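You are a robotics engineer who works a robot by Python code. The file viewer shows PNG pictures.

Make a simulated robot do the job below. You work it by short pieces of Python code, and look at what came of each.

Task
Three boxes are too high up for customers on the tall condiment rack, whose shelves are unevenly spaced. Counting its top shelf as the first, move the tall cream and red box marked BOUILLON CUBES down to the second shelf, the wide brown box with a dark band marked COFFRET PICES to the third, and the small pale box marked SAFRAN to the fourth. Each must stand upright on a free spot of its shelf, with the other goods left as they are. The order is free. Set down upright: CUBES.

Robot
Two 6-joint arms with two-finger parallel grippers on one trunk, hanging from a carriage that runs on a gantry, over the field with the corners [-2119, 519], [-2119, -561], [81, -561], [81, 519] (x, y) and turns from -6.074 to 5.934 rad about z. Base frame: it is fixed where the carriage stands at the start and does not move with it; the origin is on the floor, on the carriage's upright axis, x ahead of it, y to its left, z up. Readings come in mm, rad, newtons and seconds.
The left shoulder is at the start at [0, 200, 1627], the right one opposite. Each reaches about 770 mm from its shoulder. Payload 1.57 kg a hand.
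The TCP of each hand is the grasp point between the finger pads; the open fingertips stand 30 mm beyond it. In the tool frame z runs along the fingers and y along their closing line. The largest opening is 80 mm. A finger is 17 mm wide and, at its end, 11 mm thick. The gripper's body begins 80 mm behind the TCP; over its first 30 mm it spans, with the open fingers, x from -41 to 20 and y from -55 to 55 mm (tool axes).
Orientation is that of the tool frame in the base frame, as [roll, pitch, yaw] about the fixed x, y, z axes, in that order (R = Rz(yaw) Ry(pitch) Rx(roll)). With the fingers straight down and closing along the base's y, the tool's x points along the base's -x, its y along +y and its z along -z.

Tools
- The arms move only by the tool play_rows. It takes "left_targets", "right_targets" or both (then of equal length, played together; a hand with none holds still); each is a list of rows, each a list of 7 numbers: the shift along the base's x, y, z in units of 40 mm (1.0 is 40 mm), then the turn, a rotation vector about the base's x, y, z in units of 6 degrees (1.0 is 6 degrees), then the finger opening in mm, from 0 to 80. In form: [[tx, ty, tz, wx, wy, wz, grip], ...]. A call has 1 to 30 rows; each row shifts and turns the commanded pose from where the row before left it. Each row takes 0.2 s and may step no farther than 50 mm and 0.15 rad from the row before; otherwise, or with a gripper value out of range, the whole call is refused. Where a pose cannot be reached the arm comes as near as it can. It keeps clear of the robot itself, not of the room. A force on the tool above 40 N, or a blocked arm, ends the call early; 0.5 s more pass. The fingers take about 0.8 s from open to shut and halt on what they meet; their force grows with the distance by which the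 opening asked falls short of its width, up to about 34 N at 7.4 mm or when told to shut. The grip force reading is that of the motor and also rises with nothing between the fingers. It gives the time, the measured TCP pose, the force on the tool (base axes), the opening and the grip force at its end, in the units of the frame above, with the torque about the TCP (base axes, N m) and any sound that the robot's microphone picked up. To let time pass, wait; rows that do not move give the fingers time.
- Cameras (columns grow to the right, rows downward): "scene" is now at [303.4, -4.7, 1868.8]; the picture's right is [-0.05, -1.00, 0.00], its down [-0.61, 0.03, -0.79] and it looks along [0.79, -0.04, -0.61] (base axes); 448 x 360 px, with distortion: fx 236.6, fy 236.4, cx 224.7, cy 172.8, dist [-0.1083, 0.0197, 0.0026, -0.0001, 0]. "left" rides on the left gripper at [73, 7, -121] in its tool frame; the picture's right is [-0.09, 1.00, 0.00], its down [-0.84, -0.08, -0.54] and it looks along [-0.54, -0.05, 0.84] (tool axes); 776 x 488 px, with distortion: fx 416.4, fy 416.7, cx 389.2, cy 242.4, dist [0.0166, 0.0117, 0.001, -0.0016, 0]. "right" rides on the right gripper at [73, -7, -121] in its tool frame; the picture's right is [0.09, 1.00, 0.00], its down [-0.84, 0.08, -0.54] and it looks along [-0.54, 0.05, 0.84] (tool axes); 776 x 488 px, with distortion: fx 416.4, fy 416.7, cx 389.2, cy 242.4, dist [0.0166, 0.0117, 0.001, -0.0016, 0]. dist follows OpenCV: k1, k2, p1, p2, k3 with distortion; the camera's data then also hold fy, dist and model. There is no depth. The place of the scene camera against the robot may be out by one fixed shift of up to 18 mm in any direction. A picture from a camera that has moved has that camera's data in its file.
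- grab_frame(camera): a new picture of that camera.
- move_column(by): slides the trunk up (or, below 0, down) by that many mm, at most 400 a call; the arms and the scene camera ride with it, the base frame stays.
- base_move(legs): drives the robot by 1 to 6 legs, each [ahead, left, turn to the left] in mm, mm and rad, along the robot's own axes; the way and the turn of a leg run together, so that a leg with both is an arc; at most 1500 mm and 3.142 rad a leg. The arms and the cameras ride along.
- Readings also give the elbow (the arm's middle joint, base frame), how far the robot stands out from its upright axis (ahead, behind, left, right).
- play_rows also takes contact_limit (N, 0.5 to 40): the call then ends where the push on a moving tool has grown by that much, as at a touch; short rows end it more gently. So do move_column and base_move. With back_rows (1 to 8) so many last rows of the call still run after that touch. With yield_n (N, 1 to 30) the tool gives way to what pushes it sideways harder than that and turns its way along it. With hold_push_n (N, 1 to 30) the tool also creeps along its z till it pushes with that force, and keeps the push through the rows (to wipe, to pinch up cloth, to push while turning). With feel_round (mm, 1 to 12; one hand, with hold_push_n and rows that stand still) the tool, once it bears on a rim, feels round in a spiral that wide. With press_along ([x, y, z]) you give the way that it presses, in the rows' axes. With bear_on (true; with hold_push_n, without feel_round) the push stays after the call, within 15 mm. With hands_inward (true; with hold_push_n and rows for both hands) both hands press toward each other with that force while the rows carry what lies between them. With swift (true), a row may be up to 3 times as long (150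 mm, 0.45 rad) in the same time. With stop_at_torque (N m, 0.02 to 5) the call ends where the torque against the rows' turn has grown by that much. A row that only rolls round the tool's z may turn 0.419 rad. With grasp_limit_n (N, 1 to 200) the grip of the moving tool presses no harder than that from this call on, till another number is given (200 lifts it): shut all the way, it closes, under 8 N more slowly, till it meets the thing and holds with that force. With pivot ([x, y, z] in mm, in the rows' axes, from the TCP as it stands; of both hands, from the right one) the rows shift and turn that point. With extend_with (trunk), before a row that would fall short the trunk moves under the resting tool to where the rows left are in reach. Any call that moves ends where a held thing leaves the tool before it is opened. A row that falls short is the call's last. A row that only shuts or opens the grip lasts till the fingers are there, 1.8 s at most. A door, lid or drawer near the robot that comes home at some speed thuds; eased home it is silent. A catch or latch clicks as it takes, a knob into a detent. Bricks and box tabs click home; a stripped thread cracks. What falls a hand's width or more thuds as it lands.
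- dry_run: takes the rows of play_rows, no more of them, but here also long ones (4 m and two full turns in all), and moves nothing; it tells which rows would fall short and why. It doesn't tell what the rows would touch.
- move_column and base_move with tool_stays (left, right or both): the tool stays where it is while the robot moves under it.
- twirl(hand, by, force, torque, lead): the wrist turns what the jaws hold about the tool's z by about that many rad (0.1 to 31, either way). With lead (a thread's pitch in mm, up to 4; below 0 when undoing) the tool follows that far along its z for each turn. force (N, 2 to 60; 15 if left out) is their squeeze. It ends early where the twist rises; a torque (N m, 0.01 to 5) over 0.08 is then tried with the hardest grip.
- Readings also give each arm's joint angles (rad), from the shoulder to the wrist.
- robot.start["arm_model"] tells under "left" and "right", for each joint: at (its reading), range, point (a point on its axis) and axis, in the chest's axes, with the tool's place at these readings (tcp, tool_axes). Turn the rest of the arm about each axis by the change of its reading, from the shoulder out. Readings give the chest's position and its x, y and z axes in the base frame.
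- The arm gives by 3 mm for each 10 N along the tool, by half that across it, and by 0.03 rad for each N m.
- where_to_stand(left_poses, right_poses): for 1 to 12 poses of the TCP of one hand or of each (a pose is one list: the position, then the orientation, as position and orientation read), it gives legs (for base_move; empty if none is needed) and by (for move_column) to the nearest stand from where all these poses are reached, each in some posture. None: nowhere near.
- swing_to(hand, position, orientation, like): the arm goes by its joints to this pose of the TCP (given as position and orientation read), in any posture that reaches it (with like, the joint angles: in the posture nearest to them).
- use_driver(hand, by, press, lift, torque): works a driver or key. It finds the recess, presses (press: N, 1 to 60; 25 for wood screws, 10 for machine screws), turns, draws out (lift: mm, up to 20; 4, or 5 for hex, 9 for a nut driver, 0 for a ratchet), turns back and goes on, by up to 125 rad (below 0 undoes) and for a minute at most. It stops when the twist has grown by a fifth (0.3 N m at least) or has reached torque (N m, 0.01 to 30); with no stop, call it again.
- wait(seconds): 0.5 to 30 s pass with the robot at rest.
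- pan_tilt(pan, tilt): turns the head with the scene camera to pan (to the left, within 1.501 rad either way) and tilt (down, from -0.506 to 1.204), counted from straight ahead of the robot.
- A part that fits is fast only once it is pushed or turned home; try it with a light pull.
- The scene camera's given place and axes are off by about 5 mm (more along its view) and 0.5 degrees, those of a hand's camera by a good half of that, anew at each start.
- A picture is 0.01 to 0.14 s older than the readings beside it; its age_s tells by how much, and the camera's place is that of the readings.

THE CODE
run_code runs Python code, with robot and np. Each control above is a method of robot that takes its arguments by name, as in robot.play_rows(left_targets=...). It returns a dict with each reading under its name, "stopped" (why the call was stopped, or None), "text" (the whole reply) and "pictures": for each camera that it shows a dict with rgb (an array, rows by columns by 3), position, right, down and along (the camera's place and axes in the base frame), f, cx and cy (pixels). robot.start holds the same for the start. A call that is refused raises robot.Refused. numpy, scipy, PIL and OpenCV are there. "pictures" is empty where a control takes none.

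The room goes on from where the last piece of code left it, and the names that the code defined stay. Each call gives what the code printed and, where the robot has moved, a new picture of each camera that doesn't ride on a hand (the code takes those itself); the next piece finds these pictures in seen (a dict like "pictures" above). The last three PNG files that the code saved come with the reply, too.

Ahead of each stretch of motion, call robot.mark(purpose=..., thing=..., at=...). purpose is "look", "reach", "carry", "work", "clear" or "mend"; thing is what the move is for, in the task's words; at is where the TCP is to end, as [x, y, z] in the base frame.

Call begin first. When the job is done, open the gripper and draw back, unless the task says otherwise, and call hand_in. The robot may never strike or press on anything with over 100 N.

Request:
begin()

```text
The code runs in /workdir/runs/start0.
t: 0.0
left_position: [230.9, 199.8, 999.8]
left_orientation: [-3.141, 0.502, -3.142]
left_wrist_force: [0.1, -0.5, -0.2]
left_wrist_torque: [-0.01, 0.02, 0.01]
left_opening: 80.2
left_gripper_force: 0.1
left_joint angles: [0.0, -0.356, 0.0, 1.466, 0.0, -0.609, 0.0]
left_elbow: [-75.5, 200.9, 1334.6]
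right_position: [360.8, -220.1, 999.0]
right_orientation: [-3.14, 0.0, 3.141]
right_wrist_force: [0.3, 0.6, 0.4]
right_wrist_torque: [0.0, -0.03, -0.01]
right_opening: 80.2
right_gripper_force: 0.0
right_joint angles: [0.058, 0.553, 0.0, 0.407, 0.0, -0.96, -0.058]
right_elbow: [187.7, -208.7, 1387.8]
trunk travel left (down, up): [-627.0, 9.0]
robot x, y, heading: [-0.3, -2.5, 0.001]
stands out: [401.0, 134.0, 263.0, 275.0]
chest position: [0.3, -0.2, 1627.7]
chest axes: [[1.0, 0.0, 0.0], [0.0, 1.0, 0.0], [0.0, 0.0, 1.0]]
head pan, tilt: [-0.045, 0.66]
at 0 s; pictures: scene
```

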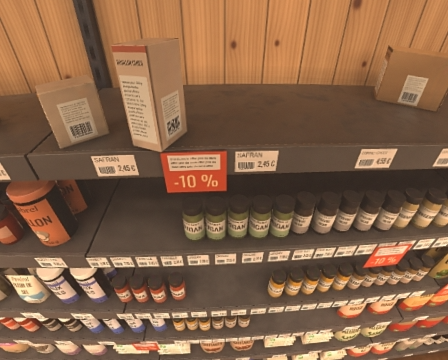

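```python
import numpy as np, cv2, json
from PIL import Image
print(robot.start.keys())
for k,v in robot.start.items():
    if k not in ('pictures','text'): print(k, v)
p=robot.start['pictures']['scene']
print({k:v for k,v in p.items() if k!='rgb'})
def save(p,name,s=3):
    im=Image.fromarray(p['rgb']); im=im.resize((im.width*s,im.height*s),Image.LANCZOS); im.save(name)
save(p,'s0.png')
l=robot.grab_frame(camera='left'); r=robot.grab_frame(camera='right')
print(l.keys())
save(l['pictures']['left'],'l0.png',1); save(r['pictures']['right'],'r0.png',1)
```

```text
dict_keys(['stopped', 'text', 't', 'left_position', 'left_orientation', 'left_wrist_force', 'left_wrist_torque', 'left_opening', 'left_gripper_force', 'left_joint angles', 'left_elbow', 'right_position', 'right_orientation', 'right_wrist_force', 'right_wrist_torque', 'right_opening', 'right_gripper_force', 'right_joint angles', 'right_elbow', 'trunk travel left (down, up)', 'robot x, y, heading', 'stands out', 'chest position', 'chest axes', 'head pan, tilt', 'pictures', 'arm_model'])
stopped None
t 0.0
left_position [230.9, 199.8, 999.8]
left_orientation [-3.141, 0.502, -3.142]
left_wrist_force [0.1, -0.5, -0.2]
left_wrist_torque [-0.01, 0.02, 0.01]
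left_opening 80.2
left_gripper_force 0.1
left_joint angles [0.0, -0.356, 0.0, 1.466, 0.0, -0.609, 0.0]
left_elbow [-75.5, 200.9, 1334.6]
right_position [360.8, -220.1, 999.0]
right_orientation [-3.14, 0.0, 3.141]
right_wrist_force [0.3, 0.6, 0.4]
right_wrist_torque [0.0, -0.03, -0.01]
right_opening 80.2
right_gripper_force 0.0
right_joint angles [0.058, 0.553, 0.0, 0.407, 0.0, -0.96, -0.058]
right_elbow [187.7, -208.7, 1387.8]
trunk travel left (down, up) [-627.0, 9.0]
robot x, y, heading [-0.3, -2.5, 0.001]
stands out [401.0, 134.0, 263.0, 275.0]
chest position [0.3, -0.2, 1627.7]
chest axes [[1.0, 0.0, 0.0], [0.0, 1.0, 0.0], [0.0, 0.0, 1.0]]
head pan, tilt [-0.045, 0.66]
arm_model {'left': {'at': [-0.0007, -0.35657, 0.0, 1.46643, 0.00087, -0.60912, -0.00035], 'range': [[-1.8675, 1.8675], [-1.15192, 2.16421], [0.0, 0.0], [0.03491, 2.56563], [-2.86234, 2.86234], [-0.95993, 2.00713], [-3.00197, 3.00197]], 'point': [[0.0, 199.6, 95.2], [0.0, 199.6, 0.0], [-31.7, 199.6, -85.1], [-74.4, 199.6, -295.5], [-21.9, 199.6, -358.9], [121.2, 199.5, -430.0], [154.8, 199.4, -491.4]], 'axis': [[0.0, 0.0, 1.0], [-0.0006, -1.0, 0.0], [0.0, 0.0, 0.0], [-0.0006, -1.0, 0.0], [-0.8956, 0.0006, 0.4449], [-0.0003, -1.0, 0.0007], [-0.4799, 0.0008, 0.8773]], 'slides': [False, False, False, False, False, False, False], 'tcp': [229.2, 199.3, -627.4], 'tool_axes': [[-0.8773, 0.0003, -0.4799], [0.0006, 1.0, -0.0005], [0.4799, -0.0008, -0.8773]]}, 'right': {'at': [0.05742, 0.55275, 0.0, 0.40719, -0.00017, -0.95993, -0.05725], 'range': [[-1.8675, 1.8675], [-1.15192, 2.16421], [0.0, 0.0], [0.03491, 2.56563], [-2.86234, 2.86234], [-0.95993, 2.00713], [-3.00197, 3.00197]], 'point': [[0.0, -199.6, 95.2], [0.0, -199.6, 0.0], [47.6, -202.3, -77.3], [187.2, -210.3, -240.2], [229.6, -212.8, -310.7], [360.3, -220.3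, -402.4], [360.3, -220.3, -472.4]], 'axis': [[0.0, 0.0, -1.0], [-0.0573, -0.9984, 0.0], [0.0, 0.0, 0.0], [-0.0573, -0.9984, 0.0], [0.8178, -0.047, -0.5735], [-0.0573, -0.9984, 0.0001], [0.0, -0.0001, -1.0]], 'slides': [False, False, False, False, False, False, False], 'tcp': [360.3, -220.3, -627.4], 'tool_axes': [[-1.0, 0.0, 0.0], [0.0, 1.0, -0.0001], [0.0, -0.0001, -1.0]]}}
{'position': array([ 303.4,   -4.7, 1868.8]), 'right': array([-0.0454, -0.999 ,  0.    ]), 'down': array([-0.6125,  0.0278, -0.79  ]), 'along': array([ 0.7892, -0.0359, -0.6131]), 'f': 236.6, 'cx': 224.7, 'cy': 172.8, 'fy': 236.4, 'dist': array([-1.083e-01,  1.970e-02,  2.600e-03, -1.000e-04,  0.000e+00]), 'model': 'radial', 'age_s': 0.018}
dict_keys(['stopped', 'text', 'taken', 'pictures'])
at 0 s; pictures: s0.png, l0.png, r0.png
```

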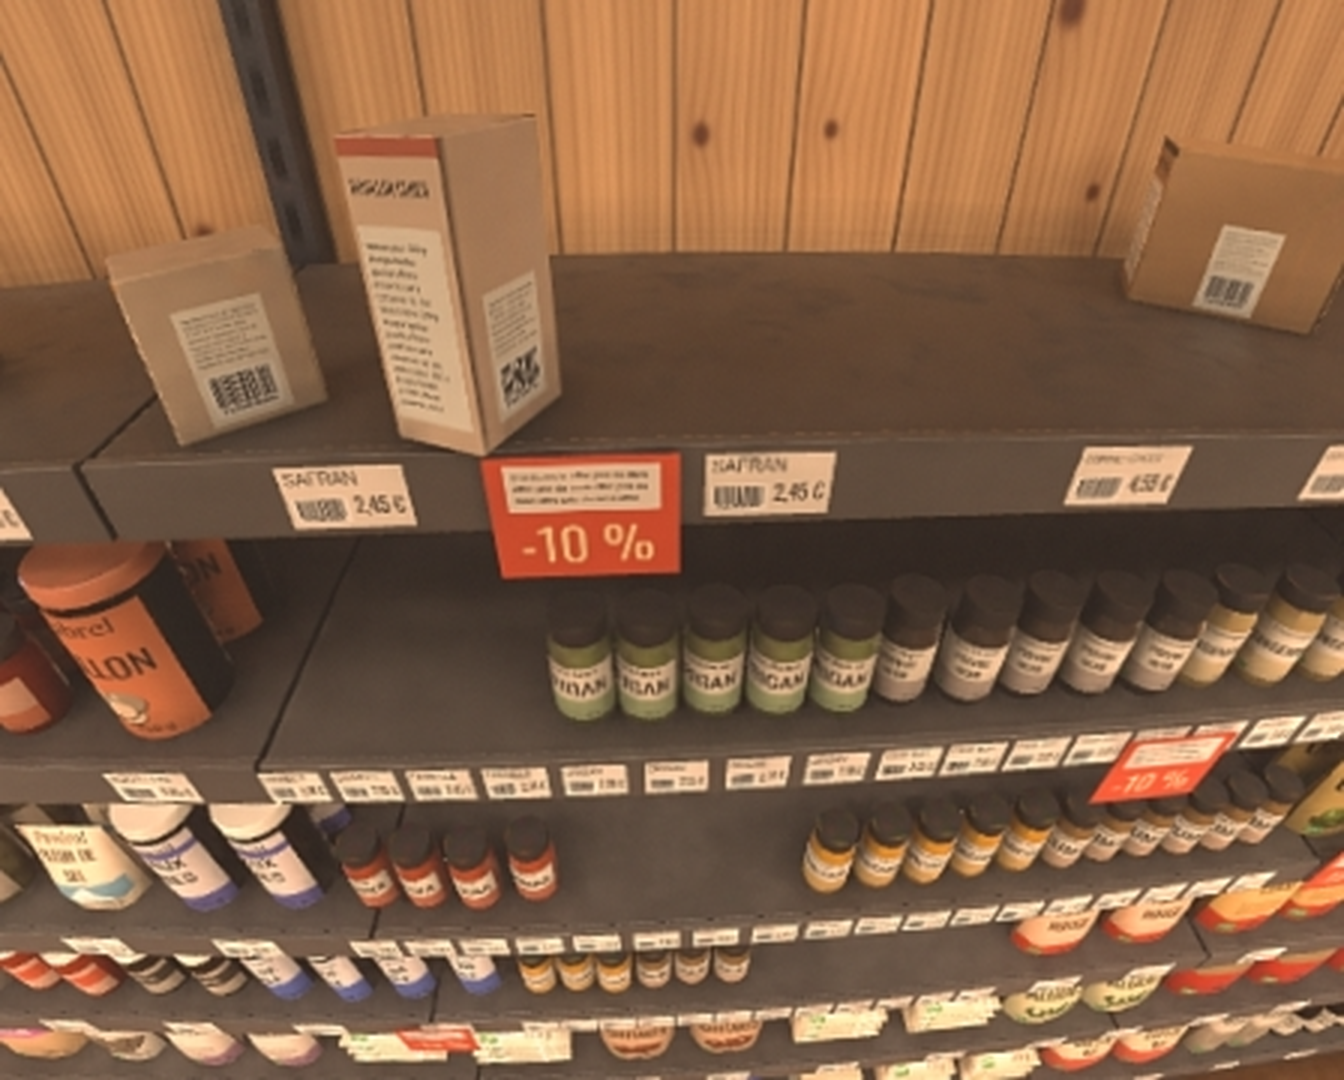

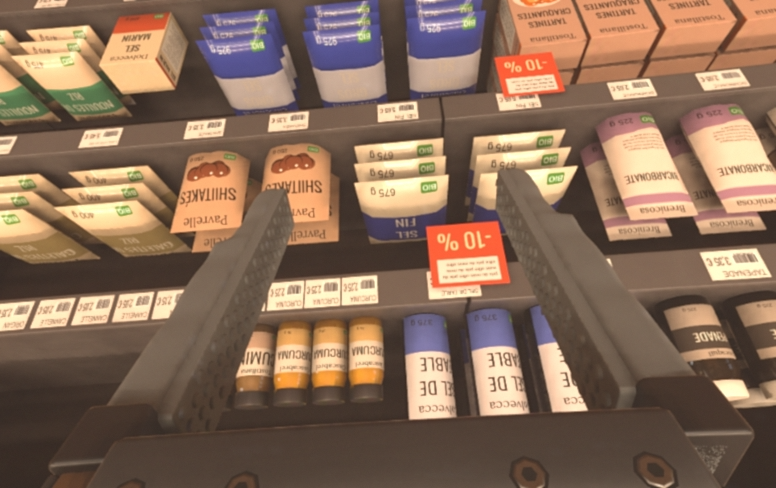

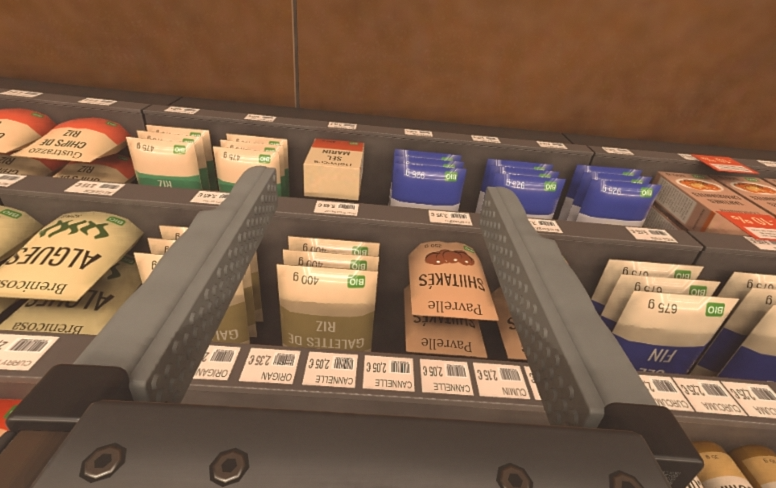

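```python
from scipy.spatial.transform import Rotation as Rot
def K(p): return np.array([[p['f'],0,p['cx']],[0,p.get('fy',p['f']),p['cy']],[0,0,1.]])
def Rc(p): return np.array([p['right'],p['down'],p['along']]).T
def ray(p,u,v):
    n=cv2.undistortPointsIter(np.array([[[u,v]]],float),K(p),np.array(p['dist'],float),None,None,(3,100,1e-9))[0,0]
    d=Rc(p)@np.array([n[0],n[1],1.]); return np.array(p['position'],float),d/np.linalg.norm(d)
def proj(p,X):
    X=np.atleast_2d(np.array(X,float)); c=(X-p['position'])@Rc(p)
    return cv2.projectPoints(c,np.zeros(3),np.zeros(3),K(p),np.array(p['dist'],float))[0][:,0]
def tri(*obs):
    A=np.zeros((3,3));b=np.zeros(3)
    for p,u,v in obs:
        o,d=ray(p,u,v);M=np.eye(3)-np.outer(d,d);A+=M;b+=M@o
    X=np.linalg.solve(A,b)
    return X.round(1),[np.round(proj(p,X)[0]-[u,v],1).tolist() for p,u,v in obs]
def onpl(p,u,v,ax,val):
    o,d=ray(p,u,v); return (o+d*(val-o[ax])/d[ax]).round(1)
def crop(p,name,x0,y0,x1,y1,s=6,grid=10,gamma=1.0):
    a=p['rgb'][y0:y1,x0:x1]
    a=(255*(a/255.)**gamma).astype(np.uint8)
    im=cv2.resize(a,None,fx=s,fy=s,interpolation=cv2.INTER_CUBIC)
    if grid:
        for x in range((x0+grid-1)//grid*grid,x1,grid):
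            X=int((x-x0+.5)*s); cv2.line(im,(X,0),(X,8),(0,255,255),1); cv2.putText(im,str(x),(X-10,20),0,.35,(0,255,255),1)
        for y in range((y0+grid-1)//grid*grid,y1,grid):
            Y=int((y-y0+.5)*s); cv2.line(im,(0,Y),(8,Y),(0,255,255),1); cv2.putText(im,str(y),(10,Y+4),0,.35,(0,255,255),1)
    Image.fromarray(im).save(name)
S0=p;L0=l['pictures']['left'];R0=r['pictures']['right']
for q in (L0,R0): print({k:v for k,v in q.items() if k!='rgb'})
print(tri((L0,427,226),(S0,159,350)))
print(tri((L0,510,283),(S0,131,341.5)))
print(tri((L0,367,400),(S0,178,319)))
crop(S0,'a.png',100,290,300,360,6)
crop(S0,'b.png',20,20,210,200,6)
```

```text
{'position': array([ 105.7,  206.3, 1072.3]), 'right': array([0.0828, 0.9956, 0.0433]), 'down': array([ 0.4748, -0.0777,  0.8766]), 'along': array([ 0.8763, -0.052 , -0.4792]), 'f': 416.4, 'cx': 389.2, 'cy': 242.4, 'fy': 416.7, 'dist': array([ 0.0166,  0.0117,  0.001 , -0.0016,  0.    ]), 'model': 'radial', 'age_s': 0.019}
{'position': array([ 286.4, -227.7, 1121. ]), 'right': array([-0.092 ,  0.9958, -0.0015]), 'down': array([0.8374, 0.0781, 0.541 ]), 'along': array([ 0.5388,  0.0485, -0.8411]), 'f': 416.4, 'cx': 389.2, 'cy': 242.4, 'fy': 416.7, 'dist': array([ 0.0166,  0.0117,  0.001 , -0.0016,  0.    ]), 'model': 'radial', 'age_s': 0.039}
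(array([572.1, 233.3, 798.9]), [[3.7, 0.7], [1.3, 0.2]])
(array([580.6, 324.3, 881.7]), [[2.7, 0.4], [0.9, -0.0]])
(array([616.6, 141.1, 998.7]), [[-0.1, -0.1], [-0.0, -0.0]])
at 0 s; pictures: a.png, b.png
```

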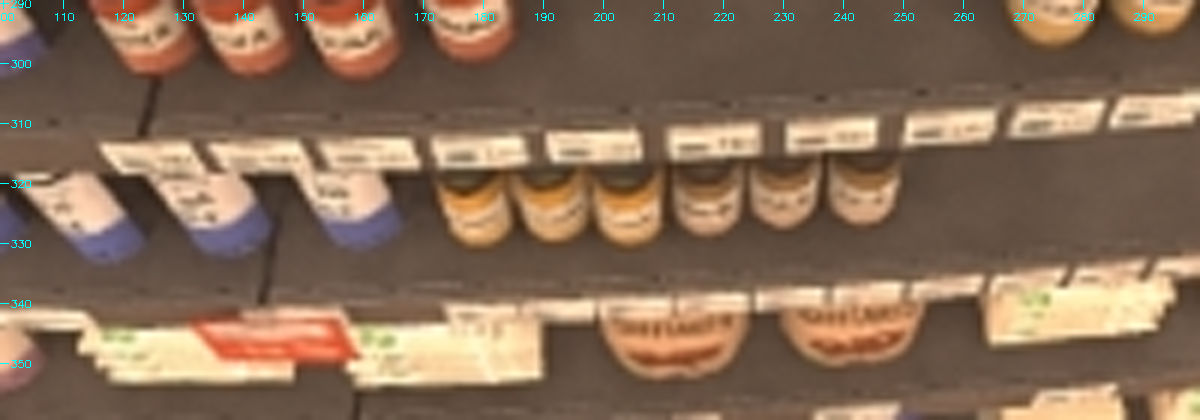

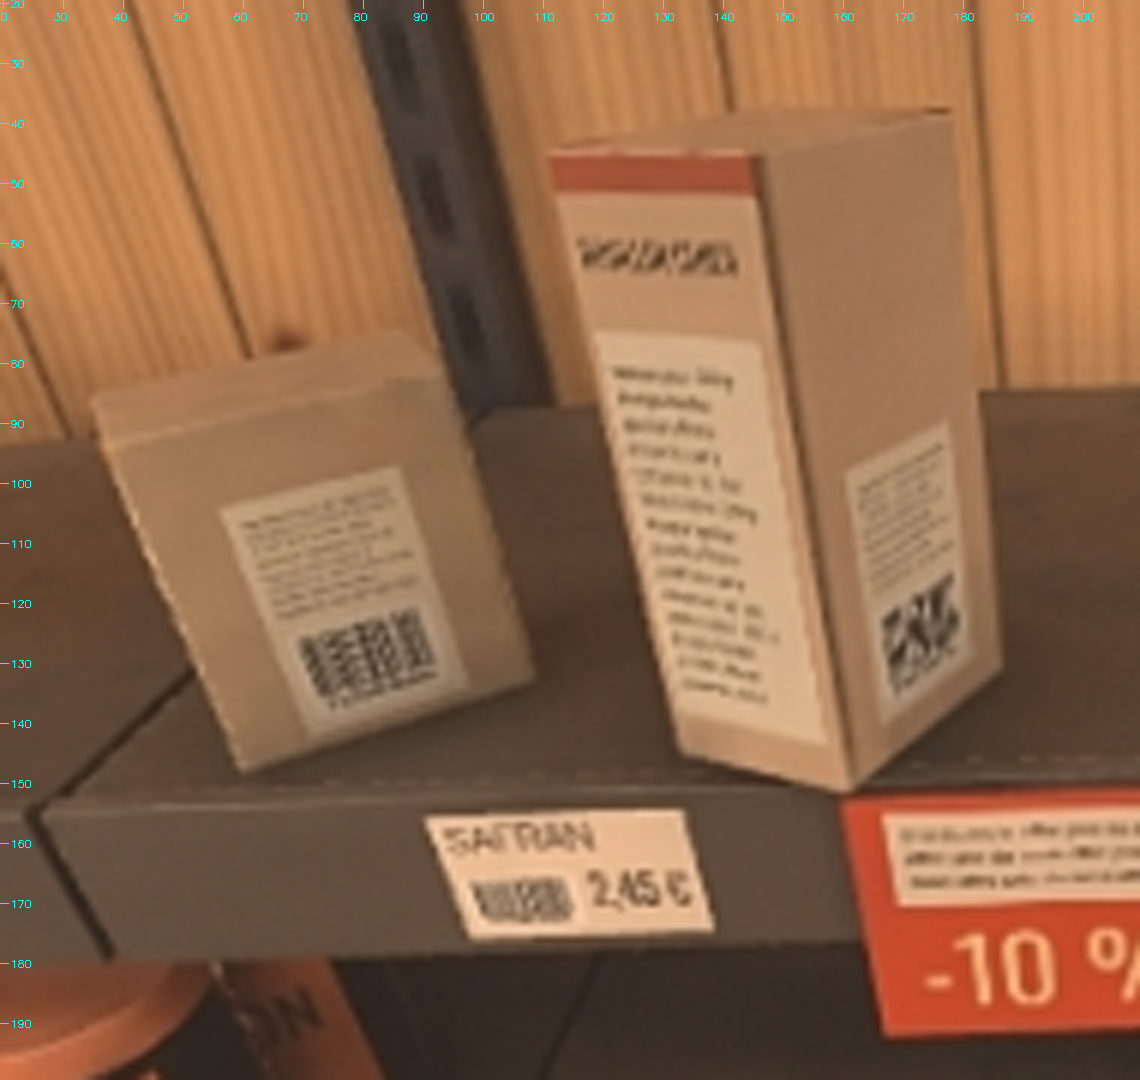

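```python
for n,(u,v) in dict(s1top=(26,154),s1bot=(38,179),s1top_b=(300,147),s1bot_b=(300,170.5),s1top_c=(440,147),s2top=(86,257),s2bot=(90,267),s2top_b=(300,247),s3top=(124,312),s3b=(300,304),s4=(143,340),s4b=(300,332)).items():
    print(n,onpl(S0,u,v,0,578))
print(tri((L0,467,298),(S0,143,340)))
print(tri((L0,442,97),(R0,593,147)))
crop(S0,'a.png',340,20,448,180,6)
Image.fromarray(L0['rgb'][::-1,::-1]).resize((1552,976),Image.LANCZOS).save('b.png')
Image.fromarray(R0['rgb'][::-1,::-1]).resize((1552,976),Image.LANCZOS).save('c.png')
```

```text
s1top [ 578.   265.5 1700.2]
s1bot [ 578.   269.3 1654.4]
s1top_b [ 578.  -122.4 1697.5]
s1bot_b [ 578.  -130.5 1656. ]
s1top_c [ 578.  -353.1 1695.8]
s2top [ 578.   270.6 1445.3]
s2bot [ 578.   276.7 1406.6]
s2top_b [ 578.  -171.5 1458. ]
s3top [ 578.   270.5 1163.5]
s3b [ 578.  -234.4 1170.1]
s4 [578.  276.  908.1]
s4b [ 578.  -291.4  914. ]
(array([580.7, 273.2, 897.6]), [[4.7, 0.9], [1.6, 0.1]])
(array([545. , 204.6, 495.8]), [[-46.8, -42.0], [44.7, 41.8]])
at 0 s; pictures: a.png, b.png, c.png
```

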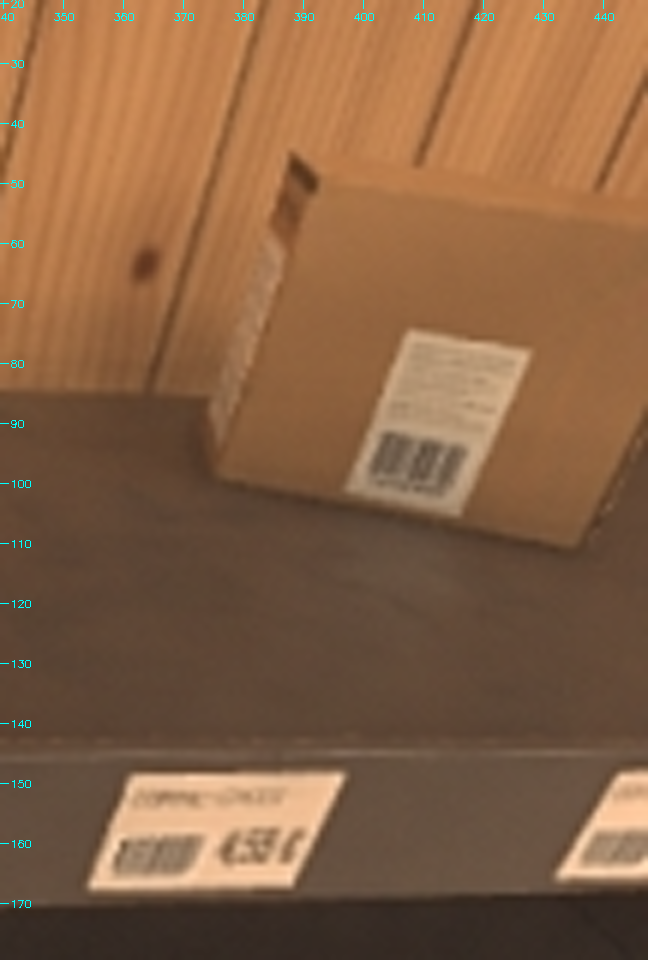

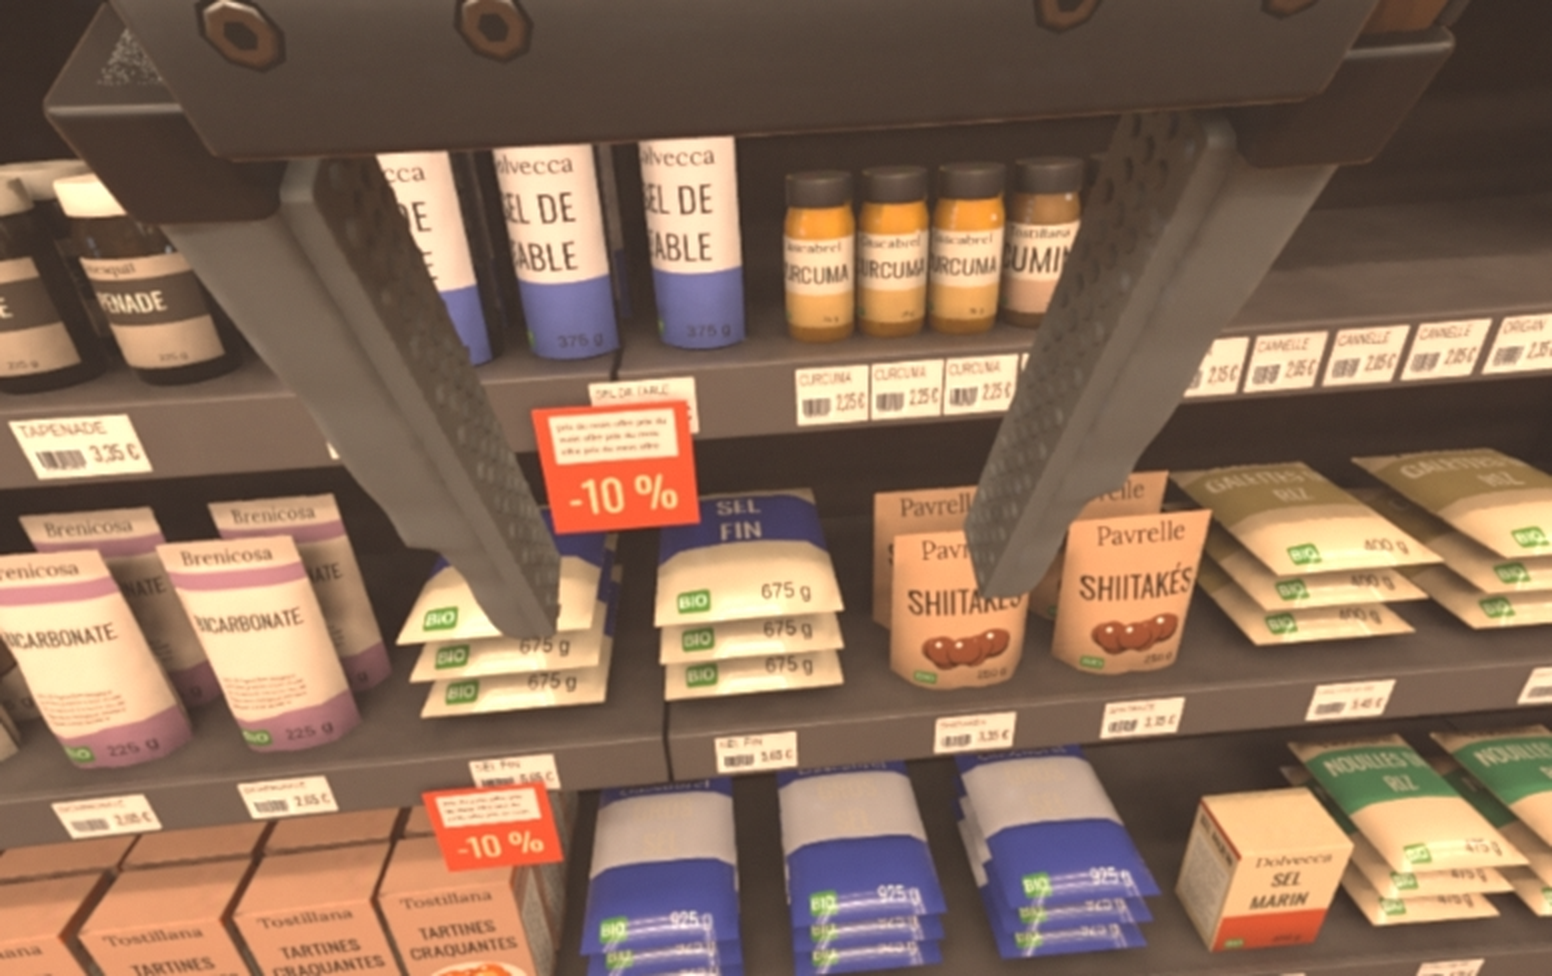

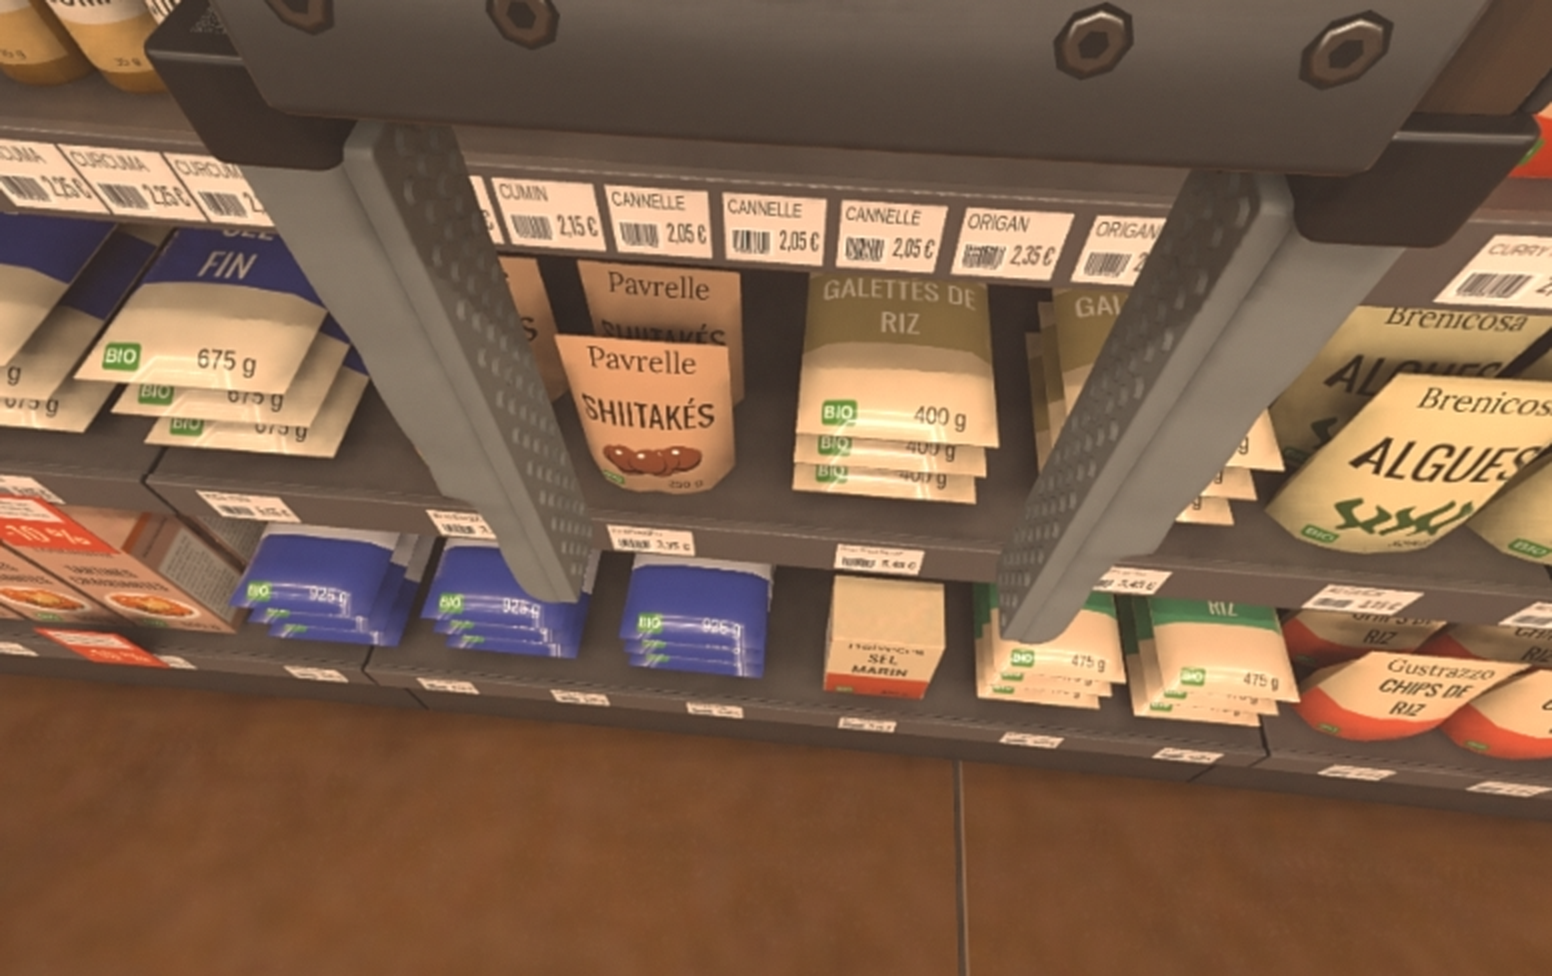

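```python
Z1=1698
def hgt(p,u,v,xy):
    o,d=ray(p,u,v); t=((np.array(xy[:2])-o[:2])@d[:2])/(d[:2]@d[:2]); return (o+t*d).round(1)
for n,b,t in [('saf',[(60,148),(108.5,132.5)],[(37,94),(93,81.5)]),('bou',[(133,144.5),(161,151.5),(186.5,130)],[(111,44.5),(146,45),(178,38)]),('cof',[(374,93),(376,99),(436,110.5)],[(388,45),(392,49.5)])]:
    B=[onpl(S0,*x,2,Z1) for x in b]; print(n,B,[np.linalg.norm(B[i+1]-B[i]).round(1) for i in range(len(B)-1)])
    print('  ',[hgt(S0,*x,B[i]) for i,x in enumerate(t)])
print(onpl(S0,35,86,2,1785),onpl(S0,37,94,2,1785),onpl(S0,85,74.5,2,1785),onpl(S0,93,81.5,2,1785))
print('back',onpl(S0,200,84.5,2,Z1),onpl(S0,350,85,2,Z1))
print('s2',onpl(S0,196,240,2,1452),onpl(S0,57,246,2,1452),onpl(S0,70,238,2,1452))
print('s3',onpl(S0,178,299.5,2,1166),onpl(S0,275,297,2,1166))
print('s4',onpl(S0,243,327,2,905),onpl(S0,350,318,2,905))
print(robot.start['text'])
```

```text
saf [array([ 593.9,  222.2, 1698. ]), array([ 635.3,  163.1, 1698. ])] [np.float64(72.2)]
   [array([ 594.6,  221.3, 1779.1]), array([ 635.3,  163.2, 1778.5])]
bou [array([ 595.2,  112.8, 1698. ]), array([ 574. ,   68.9, 1698. ]), array([ 634.3,   39.6, 1698. ])] [np.float64(48.8), np.float64(67.0)]
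   [array([ 596.1,  110.4, 1829.8]), array([ 574.9,   65.2, 1830.2]), array([ 634.4,   38.9, 1828.6])]
cof [array([ 812.2, -376.3, 1698. ]), array([ 772.6, -357.2, 1698. ]), array([ 718. , -466.3, 1698. ])] [np.float64(44.0), np.float64(122.0)]
   [array([ 814.3, -373.3, 1803.3]), array([ 773.6, -355.8, 1800.8])]
[ 610.6  231.8 1785. ] [ 575.3  206.4 1785. ] [ 651.  180. 1785.] [ 611.5  151.2 1785. ]
back [ 865.5   28.  1698. ] [ 867.5 -343.4 1698. ]
s2 [ 610.9   42.1 1452. ] [ 600.7  343.3 1452. ] [ 621.8  322.9 1452. ]
s3 [ 611.2  117.9 1166. ] [ 605.4 -166.9 1166. ]
s4 [612.4 -86.6 905. ] [ 611.3 -502.8  905. ]
t: 0.0
left_position: [230.9, 199.8, 999.8]
left_orientation: [-3.141, 0.502, -3.142]
left_wrist_force: [0.1, -0.5, -0.2]
left_wrist_torque: [-0.01, 0.02, 0.01]
left_opening: 80.2
left_gripper_force: 0.1
left_joint angles: [0.0, -0.356, 0.0, 1.466, 0.0, -0.609, 0.0]
left_elbow: [-75.5, 200.9, 1334.6]
right_position: [360.8, -220.1, 999.0]
right_orientation: [-3.14, 0.0, 3.141]
right_wrist_force: [0.3, 0.6, 0.4]
right_wrist_torque: [0.0, -0.03, -0.01]
right_opening: 80.2
right_gripper_force: 0.0
right_joint angles: [0.058, 0.553, 0.0, 0.407, 0.0, -0.96, -0.058]
right_elbow: [187.7, -208.7, 1387.8]
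trunk travel left (down, up): [-627.0, 9.0]
robot x, y, heading: [-0.3, -2.5, 0.001]
stands out: [401.0, 134.0, 263.0, 275.0]
chest position: [0.3, -0.2, 1627.7]
chest axes: [[1.0, 0.0, 0.0], [0.0, 1.0, 0.0], [0.0, 0.0, 1.0]]
head pan, tilt: [-0.045, 0.66]
at 0 s; pictures: none, as the robot has not moved
```

```python
robot.mark(purpose='look',thing='top shelf beside the SAFRAN box',at=[230.9,199.8,999.8])
o=robot.pan_tilt(pan=0.55,tilt=0.42)
print(o['text'])
S1=robot.grab_frame(camera='scene')['pictures']['scene']
print({k:v for k,v in S1.items() if k!='rgb'})
save(S1,'a.png')
```

```text
t: 1.4
left_position: [230.9, 199.8, 999.8]
left_orientation: [-3.141, 0.502, -3.142]
left_wrist_force: [-0.1, 0.5, -0.1]
left_wrist_torque: [0.03, 0.01, 0.03]
left_opening: 80.2
left_gripper_force: 0.2
left_joint angles: [0.0, -0.356, 0.0, 1.466, 0.0, -0.609, 0.0]
left_elbow: [-75.5, 200.9, 1334.6]
right_position: [360.8, -220.1, 999.0]
right_orientation: [-3.14, 0.0, 3.141]
right_wrist_force: [-0.2, 0.7, -0.3]
right_wrist_torque: [0.02, 0.0, -0.05]
right_opening: 80.2
right_gripper_force: 0.1
right_joint angles: [0.058, 0.553, 0.0, 0.407, 0.0, -0.96, -0.058]
right_elbow: [187.7, -208.7, 1387.8]
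trunk travel left (down, up): [-627.0, 9.0]
robot x, y, heading: [-0.3, -2.5, 0.001]
stands out: [401.0, 134.0, 263.0, 275.0]
chest position: [0.3, -0.2, 1627.7]
chest axes: [[1.0, 0.0, 0.0], [0.0, 1.0, 0.0], [0.0, 0.0, 1.0]]
head pan, tilt: [0.55, 0.421]
{'position': array([ 295.5,   58.6, 1894.7]), 'right': array([ 0.5231, -0.8522,  0.    ]), 'down': array([-0.3475, -0.2133, -0.9131]), 'along': array([ 0.7782,  0.4777, -0.4078]), 'f': 236.6, 'cx': 224.7, 'cy': 172.8, 'fy': 236.4, 'dist': array([-1.083e-01,  1.970e-02,  2.600e-03, -1.000e-04,  0.000e+00]), 'model': 'radial', 'age_s': 0.022}
at 1 s; pictures: scene, a.png
```

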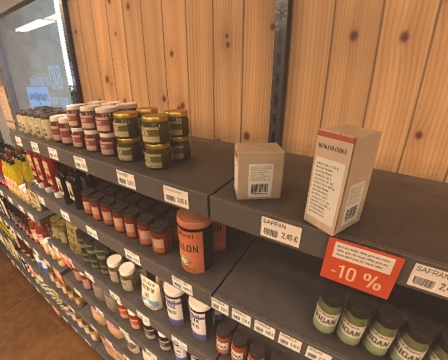

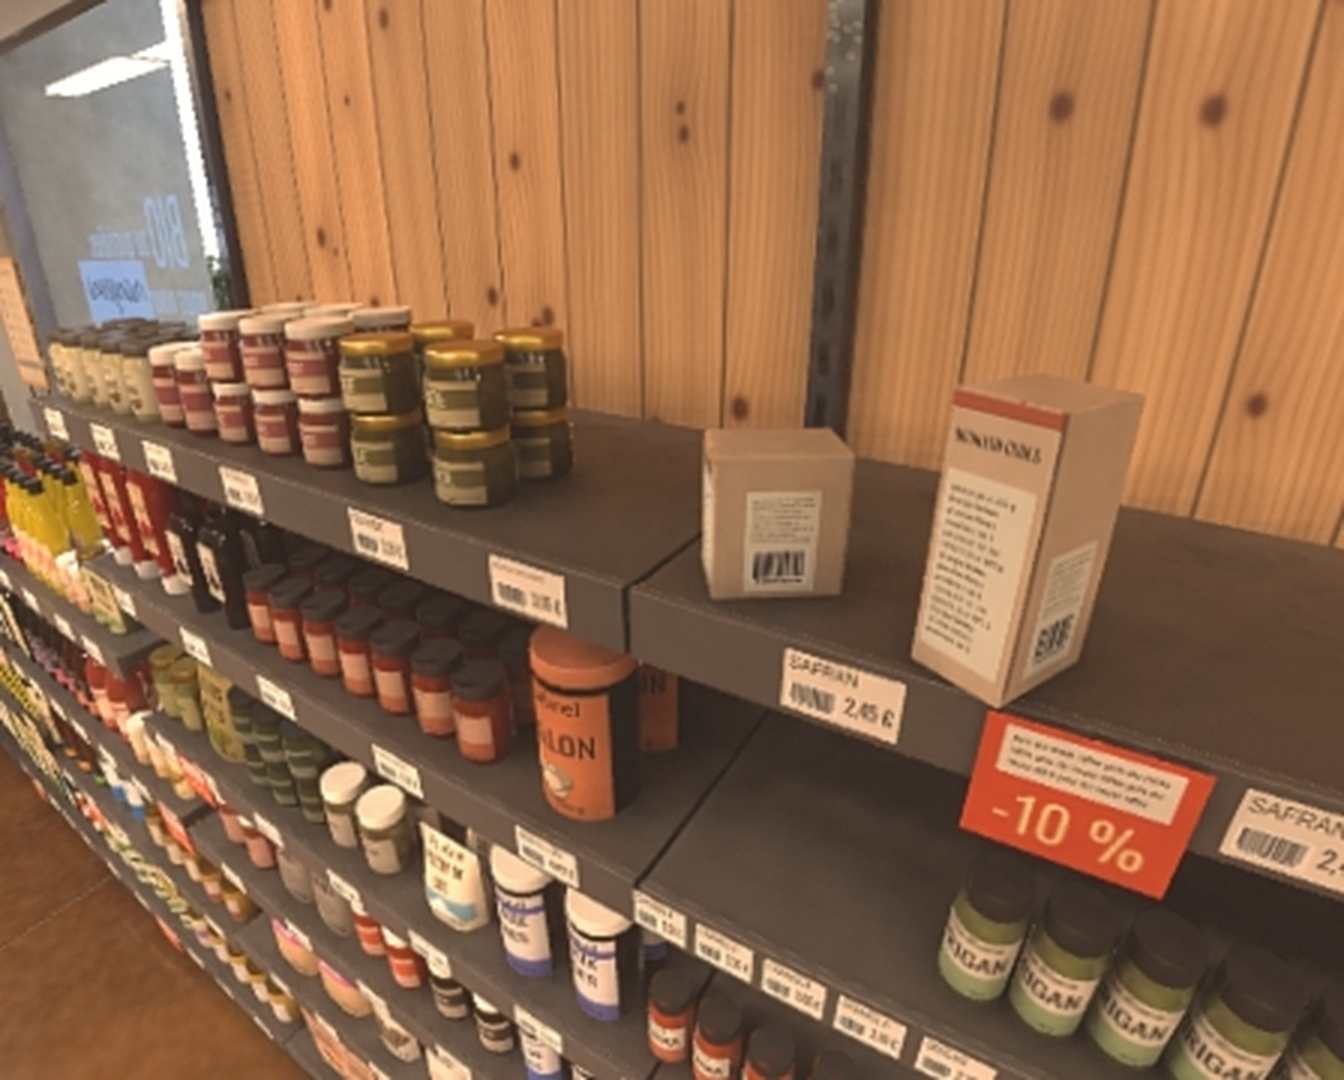

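```python
crop(S1,'a.png',195,115,395,255,6)
print('jar',onpl(S1,158,168.5,2,Z1),onpl(S1,171,160,2,Z1),onpl(S1,190,154,2,Z1))
print(tri((S0,26,154),(S1,209.3,196)))
print(tri((S0,91,155.5),(S1,261.3,216.3)))
print(tri((S0,161,151.5),(S1,333.3,235.3)))
print(tri((S0,60,148),(S1,236.7,199.3)))
print(tri((S0,108.5,132.5),(S1,280.3,197.7)))
print(tri((S0,86,257),(S1,212,295)))
print(tri((S0,167,192),(S1,320.3,274.5)))
```

```text
jar [ 615.5  423.  1698. ] [ 668.   434.5 1698. ] [ 723.7  422.9 1698. ]
(array([ 561. ,  249.6, 1709.7]), [[-0.2, 0.6], [0.3, -0.4]])
(array([ 564.9,  161.7, 1700.4]), [[-0.2, 0.6], [0.3, -0.5]])
(array([ 555.5,   63.5, 1710.6]), [[0.1, -0.6], [-0.4, 0.6]])
(array([ 577.2,  209.4, 1707.4]), [[-0.1, 0.2], [0.1, -0.2]])
(array([ 612.6,  151.5, 1709.8]), [[0.0, -0.0], [-0.0, 0.0]])
(array([ 561.8,  253.3, 1472.3]), [[0.1, -0.6], [-0.3, 0.5]])
(array([ 557.9,   66.8, 1640.1]), [[0.1, -0.6], [-0.3, 0.5]])
at 1 s; pictures: a.png
```

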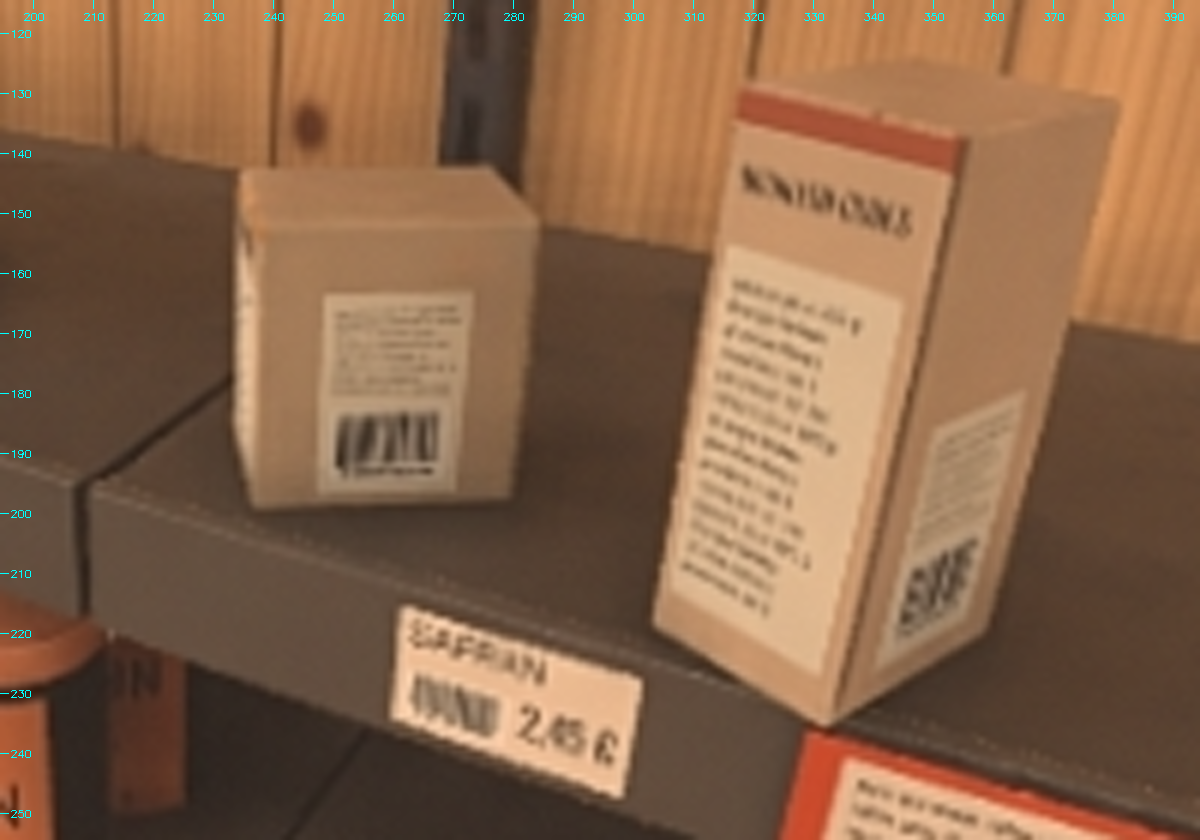

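```python
def fl(X,Y): return 775.25-X/2,487.25-Y/2
print(tri((L0,*fl(665,735)),(R0,*fl(146,481))))
print(tri((L0,*fl(1256,336)),(R0,*fl(605,185))))
print(tri((L0,*fl(1321,385)),(R0,*fl(711,259))), )
print(tri((L0,*fl(1323,381)),(R0,*fl(726,259))))
print(tri((L0,*fl(1079,519)),(R0,*fl(555,336))))
print(tri((L0,*fl(1211,511)),(R0,*fl(729,346))))
print(tri((L0,*fl(869,364)),(R0,*fl(56,144))))
print(tri((L0,*fl(797,369)),(S0,173,340)))
crop(L0,'a.png',0,260,200,350,6)
crop(R0,'b.png',230,330,560,410,4)
```

```text
(array([588.1, 269.6, 597.2]), [[-0.6, -1.3], [0.7, 1.3]])
(array([ 583.4, -128. ,  891. ]), [[-0.5, -1.1], [0.6, 1.9]])
(array([ 576.6, -173.2,  858.7]), [[-0.1, -0.3], [0.1, 0.5]])
(array([ 581.1, -178.9,  857.5]), [[-0.9, -1.5], [0.7, 2.5]])
(array([635.7, -59.4, 735. ]), [[-0.3, -0.6], [0.3, 0.8]])
(array([ 643.2, -167.8,  728.3]), [[-0.1, -0.3], [0.1, 0.4]])
(array([584.3, 114.3, 891. ]), [[-0.4, -1.2], [1.3, 1.9]])
(array([579. , 164.6, 896.2]), [[4.2, 0.9], [1.4, 0.3]])
at 1 s; pictures: a.png, b.png
```

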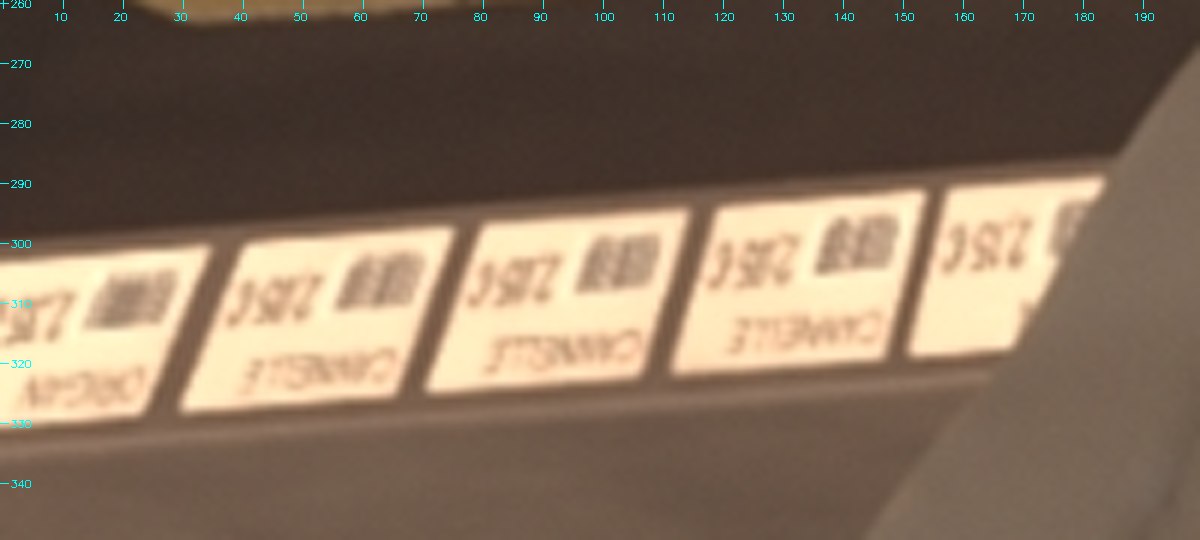

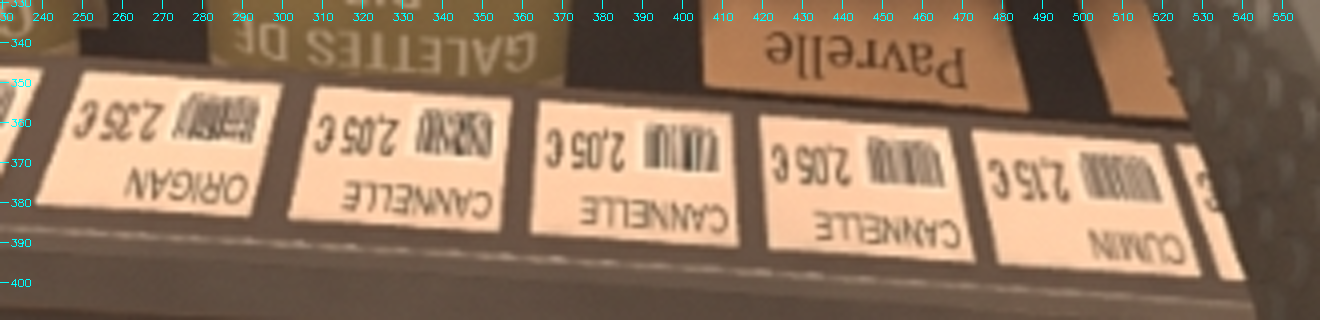

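```python
from scipy.optimize import least_squares
AM=robot.start['arm_model']
def rv(a,t): return Rot.from_rotvec(np.array(a)/max(np.linalg.norm(a),1e-9)*t).as_matrix()
def Rz(t): return rv([0,0,1],t)
def fk(h,q,ch=(0,0,1627.7,0)):
    m=AM[h];R=np.eye(3);t=np.zeros(3);pts=[]
    for i in range(7):
        P=np.array(m['point'][i]);pts.append(R@P+t)
        if i==2: continue
        Ri=rv(m['axis'][i],q[i]-m['at'][i]); t=t+R@(P-Ri@P); R=R@Ri
    tcp=R@np.array(m['tcp'])+t; RT=R@np.array(m['tool_axes']).T
    B=Rz(ch[3]);c=np.array(ch[:3])
    return B@tcp+c,B@RT,[B@x+c for x in pts]
IDX=[0,1,3,4,5,6]
def ik(h,P,R,q0,ch):
    rg=np.array(AM[h]['range'])[IDX]
    def full(x): q=np.zeros(7);q[IDX]=x;return q
    def f(x):
        p,r,_=fk(h,full(x),ch); return np.r_[p-P,200*Rot.from_matrix(r@R.T).as_rotvec()]
    x0=np.clip(np.array(q0)[IDX],rg[:,0]+1e-4,rg[:,1]-1e-4)
    s=least_squares(f,x0,bounds=(rg[:,0],rg[:,1]),max_nfev=60)
    return full(s.x),np.linalg.norm(s.fun)
def tool(yaw,pitch,roll=0):
    # degrees; fingers along yaw, pitched down; roll 0: camera underneath
    y,p=np.radians([yaw,pitch]); z=np.array([np.cos(y)*np.cos(p),np.sin(y)*np.cos(p),-np.sin(p)]); yy=np.array([-np.sin(y),np.cos(y),0])
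    return np.array([np.cross(yy,z),yy,z]).T@Rz(np.radians(roll))
def allik(h,P,R,ch):
    out=[]
    for q5 in (-2.4,-1.2,0,1.2,2.4):
        for q6 in (-.6,.9):
            for q7 in (-2,0,2):
                q,e=ik(h,np.array(P,float),R,[0,1,0,1,q5,q6,q7],ch)
                if e<1 and not any(np.abs(q-x).max()<.05 for x in out): out.append(q)
    return out
np.set_printoptions(precision=2,suppress=True,linewidth=160)
print(fk('left',robot.start['left_joint angles'])[:2], Rot.from_euler('xyz',robot.start['left_orientation']).as_matrix(), tool(0,61.2))
def show(h,P,R,ch):
    s=allik(h,P,R,ch)
    if not s: print('   none')
    for q in s:
        p,r,pts=fk(h,q,ch); print('  ',q,'elbow',pts[3].round(),'wrist',pts[5].round())
for ch in [(0,0,1627.7,0),(-60,0,1627.7,0),(-100,100,1627.7,0)]:
  print(ch)
  for pit in (0,15):
    print(' bou pick',pit); show('left',[612,77,1765],tool(-26,pit),ch)
    print(' bou place',pit); show('left',[635,175,1520],tool(-10,pit),ch)
  for pit in (20,30):
    print(' saf pick',pit); show('left',[634,206,1745],tool(-55,pit),ch)
```

```text
(array([ 229.44,  199.57, 1000.31]), array([[-0.88, -0.  ,  0.48],
       [ 0.  ,  1.  ,  0.  ],
       [-0.48,  0.  , -0.88]])) [[-0.88  0.    0.48]
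 [ 0.    1.   -0.  ]
 [-0.48 -0.   -0.88]] [[-0.88  0.    0.48]
 [ 0.    1.    0.  ]
 [-0.48  0.   -0.88]]
(0, 0, 1627.7, 0)
 bou pick 0
   [-0.06  1.23  0.    1.56 -2.72  1.24  3.  ] elbow [ 296.  182. 1557.] wrist [ 410.  176. 1765.]
 bou place 0
   [ 0.04  0.64  0.    1.59  0.34 -0.68 -0.27] elbow [ 207.  207. 1404.] wrist [ 413.  214. 1520.]
   [ 0.03  0.64  0.    1.59 -2.8   0.68  2.88] elbow [ 207.  207. 1404.] wrist [ 413.  214. 1520.]
 bou pick 15
   none
 bou place 15
   none
 saf pick 20
   none
 saf pick 30
   none
(-60, 0, 1627.7, 0)
 bou pick 0
   [-0.05  1.36  0.    1.14 -2.65  0.99  2.86] elbow [ 243.  184. 1597.] wrist [ 410.  176. 1765.]
 bou place 0
   [ 0.03  0.84  0.    1.18  0.45 -0.49 -0.4 ] elbow [ 187.  207. 1449.] wrist [ 413.  214. 1520.]
   [ 0.03  0.84  0.    1.18 -2.69  0.49  2.74] elbow [ 187.  207. 1449.] wrist [ 413.  214. 1520.]
 bou pick 15
   [-0.06  1.58  0.    0.88 -2.73  1.2   2.88] elbow [ 242.  182. 1663.] wrist [ 417.  172. 1823.]
 bou place 15
   [ 0.03  0.95  0.    1.2   0.26 -0.86 -0.22] elbow [ 206.  207. 1479.] wrist [ 421.  213. 1578.]
 saf pick 20
   none
 saf pick 30
   none
(-100, 100, 1627.7, 0)
 bou pick 0
   [-0.24  1.72  0.    0.25  0.51 -0.45 -0.47] elbow [ 186.  230. 1705.] wrist [ 410.  176. 1765.]
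   [-0.24  1.72  0.    0.25 -2.63  0.45  2.67] elbow [ 186.  230. 1705.] wrist [ 410.  176. 1765.]
 bou place 0
   [-0.17  1.08  0.    0.65  0.06 -0.16 -0.06] elbow [ 179.  253. 1515.] wrist [ 413.  214. 1520.]
 bou pick 15
   none
 bou place 15
   [-0.17  1.18  0.    0.67  0.02 -0.55 -0.02] elbow [ 189.  251. 1545.] wrist [ 421.  213. 1578.]
 saf pick 20
   none
 saf pick 30
   none
at 1 s; pictures: none, as the robot has not moved
```

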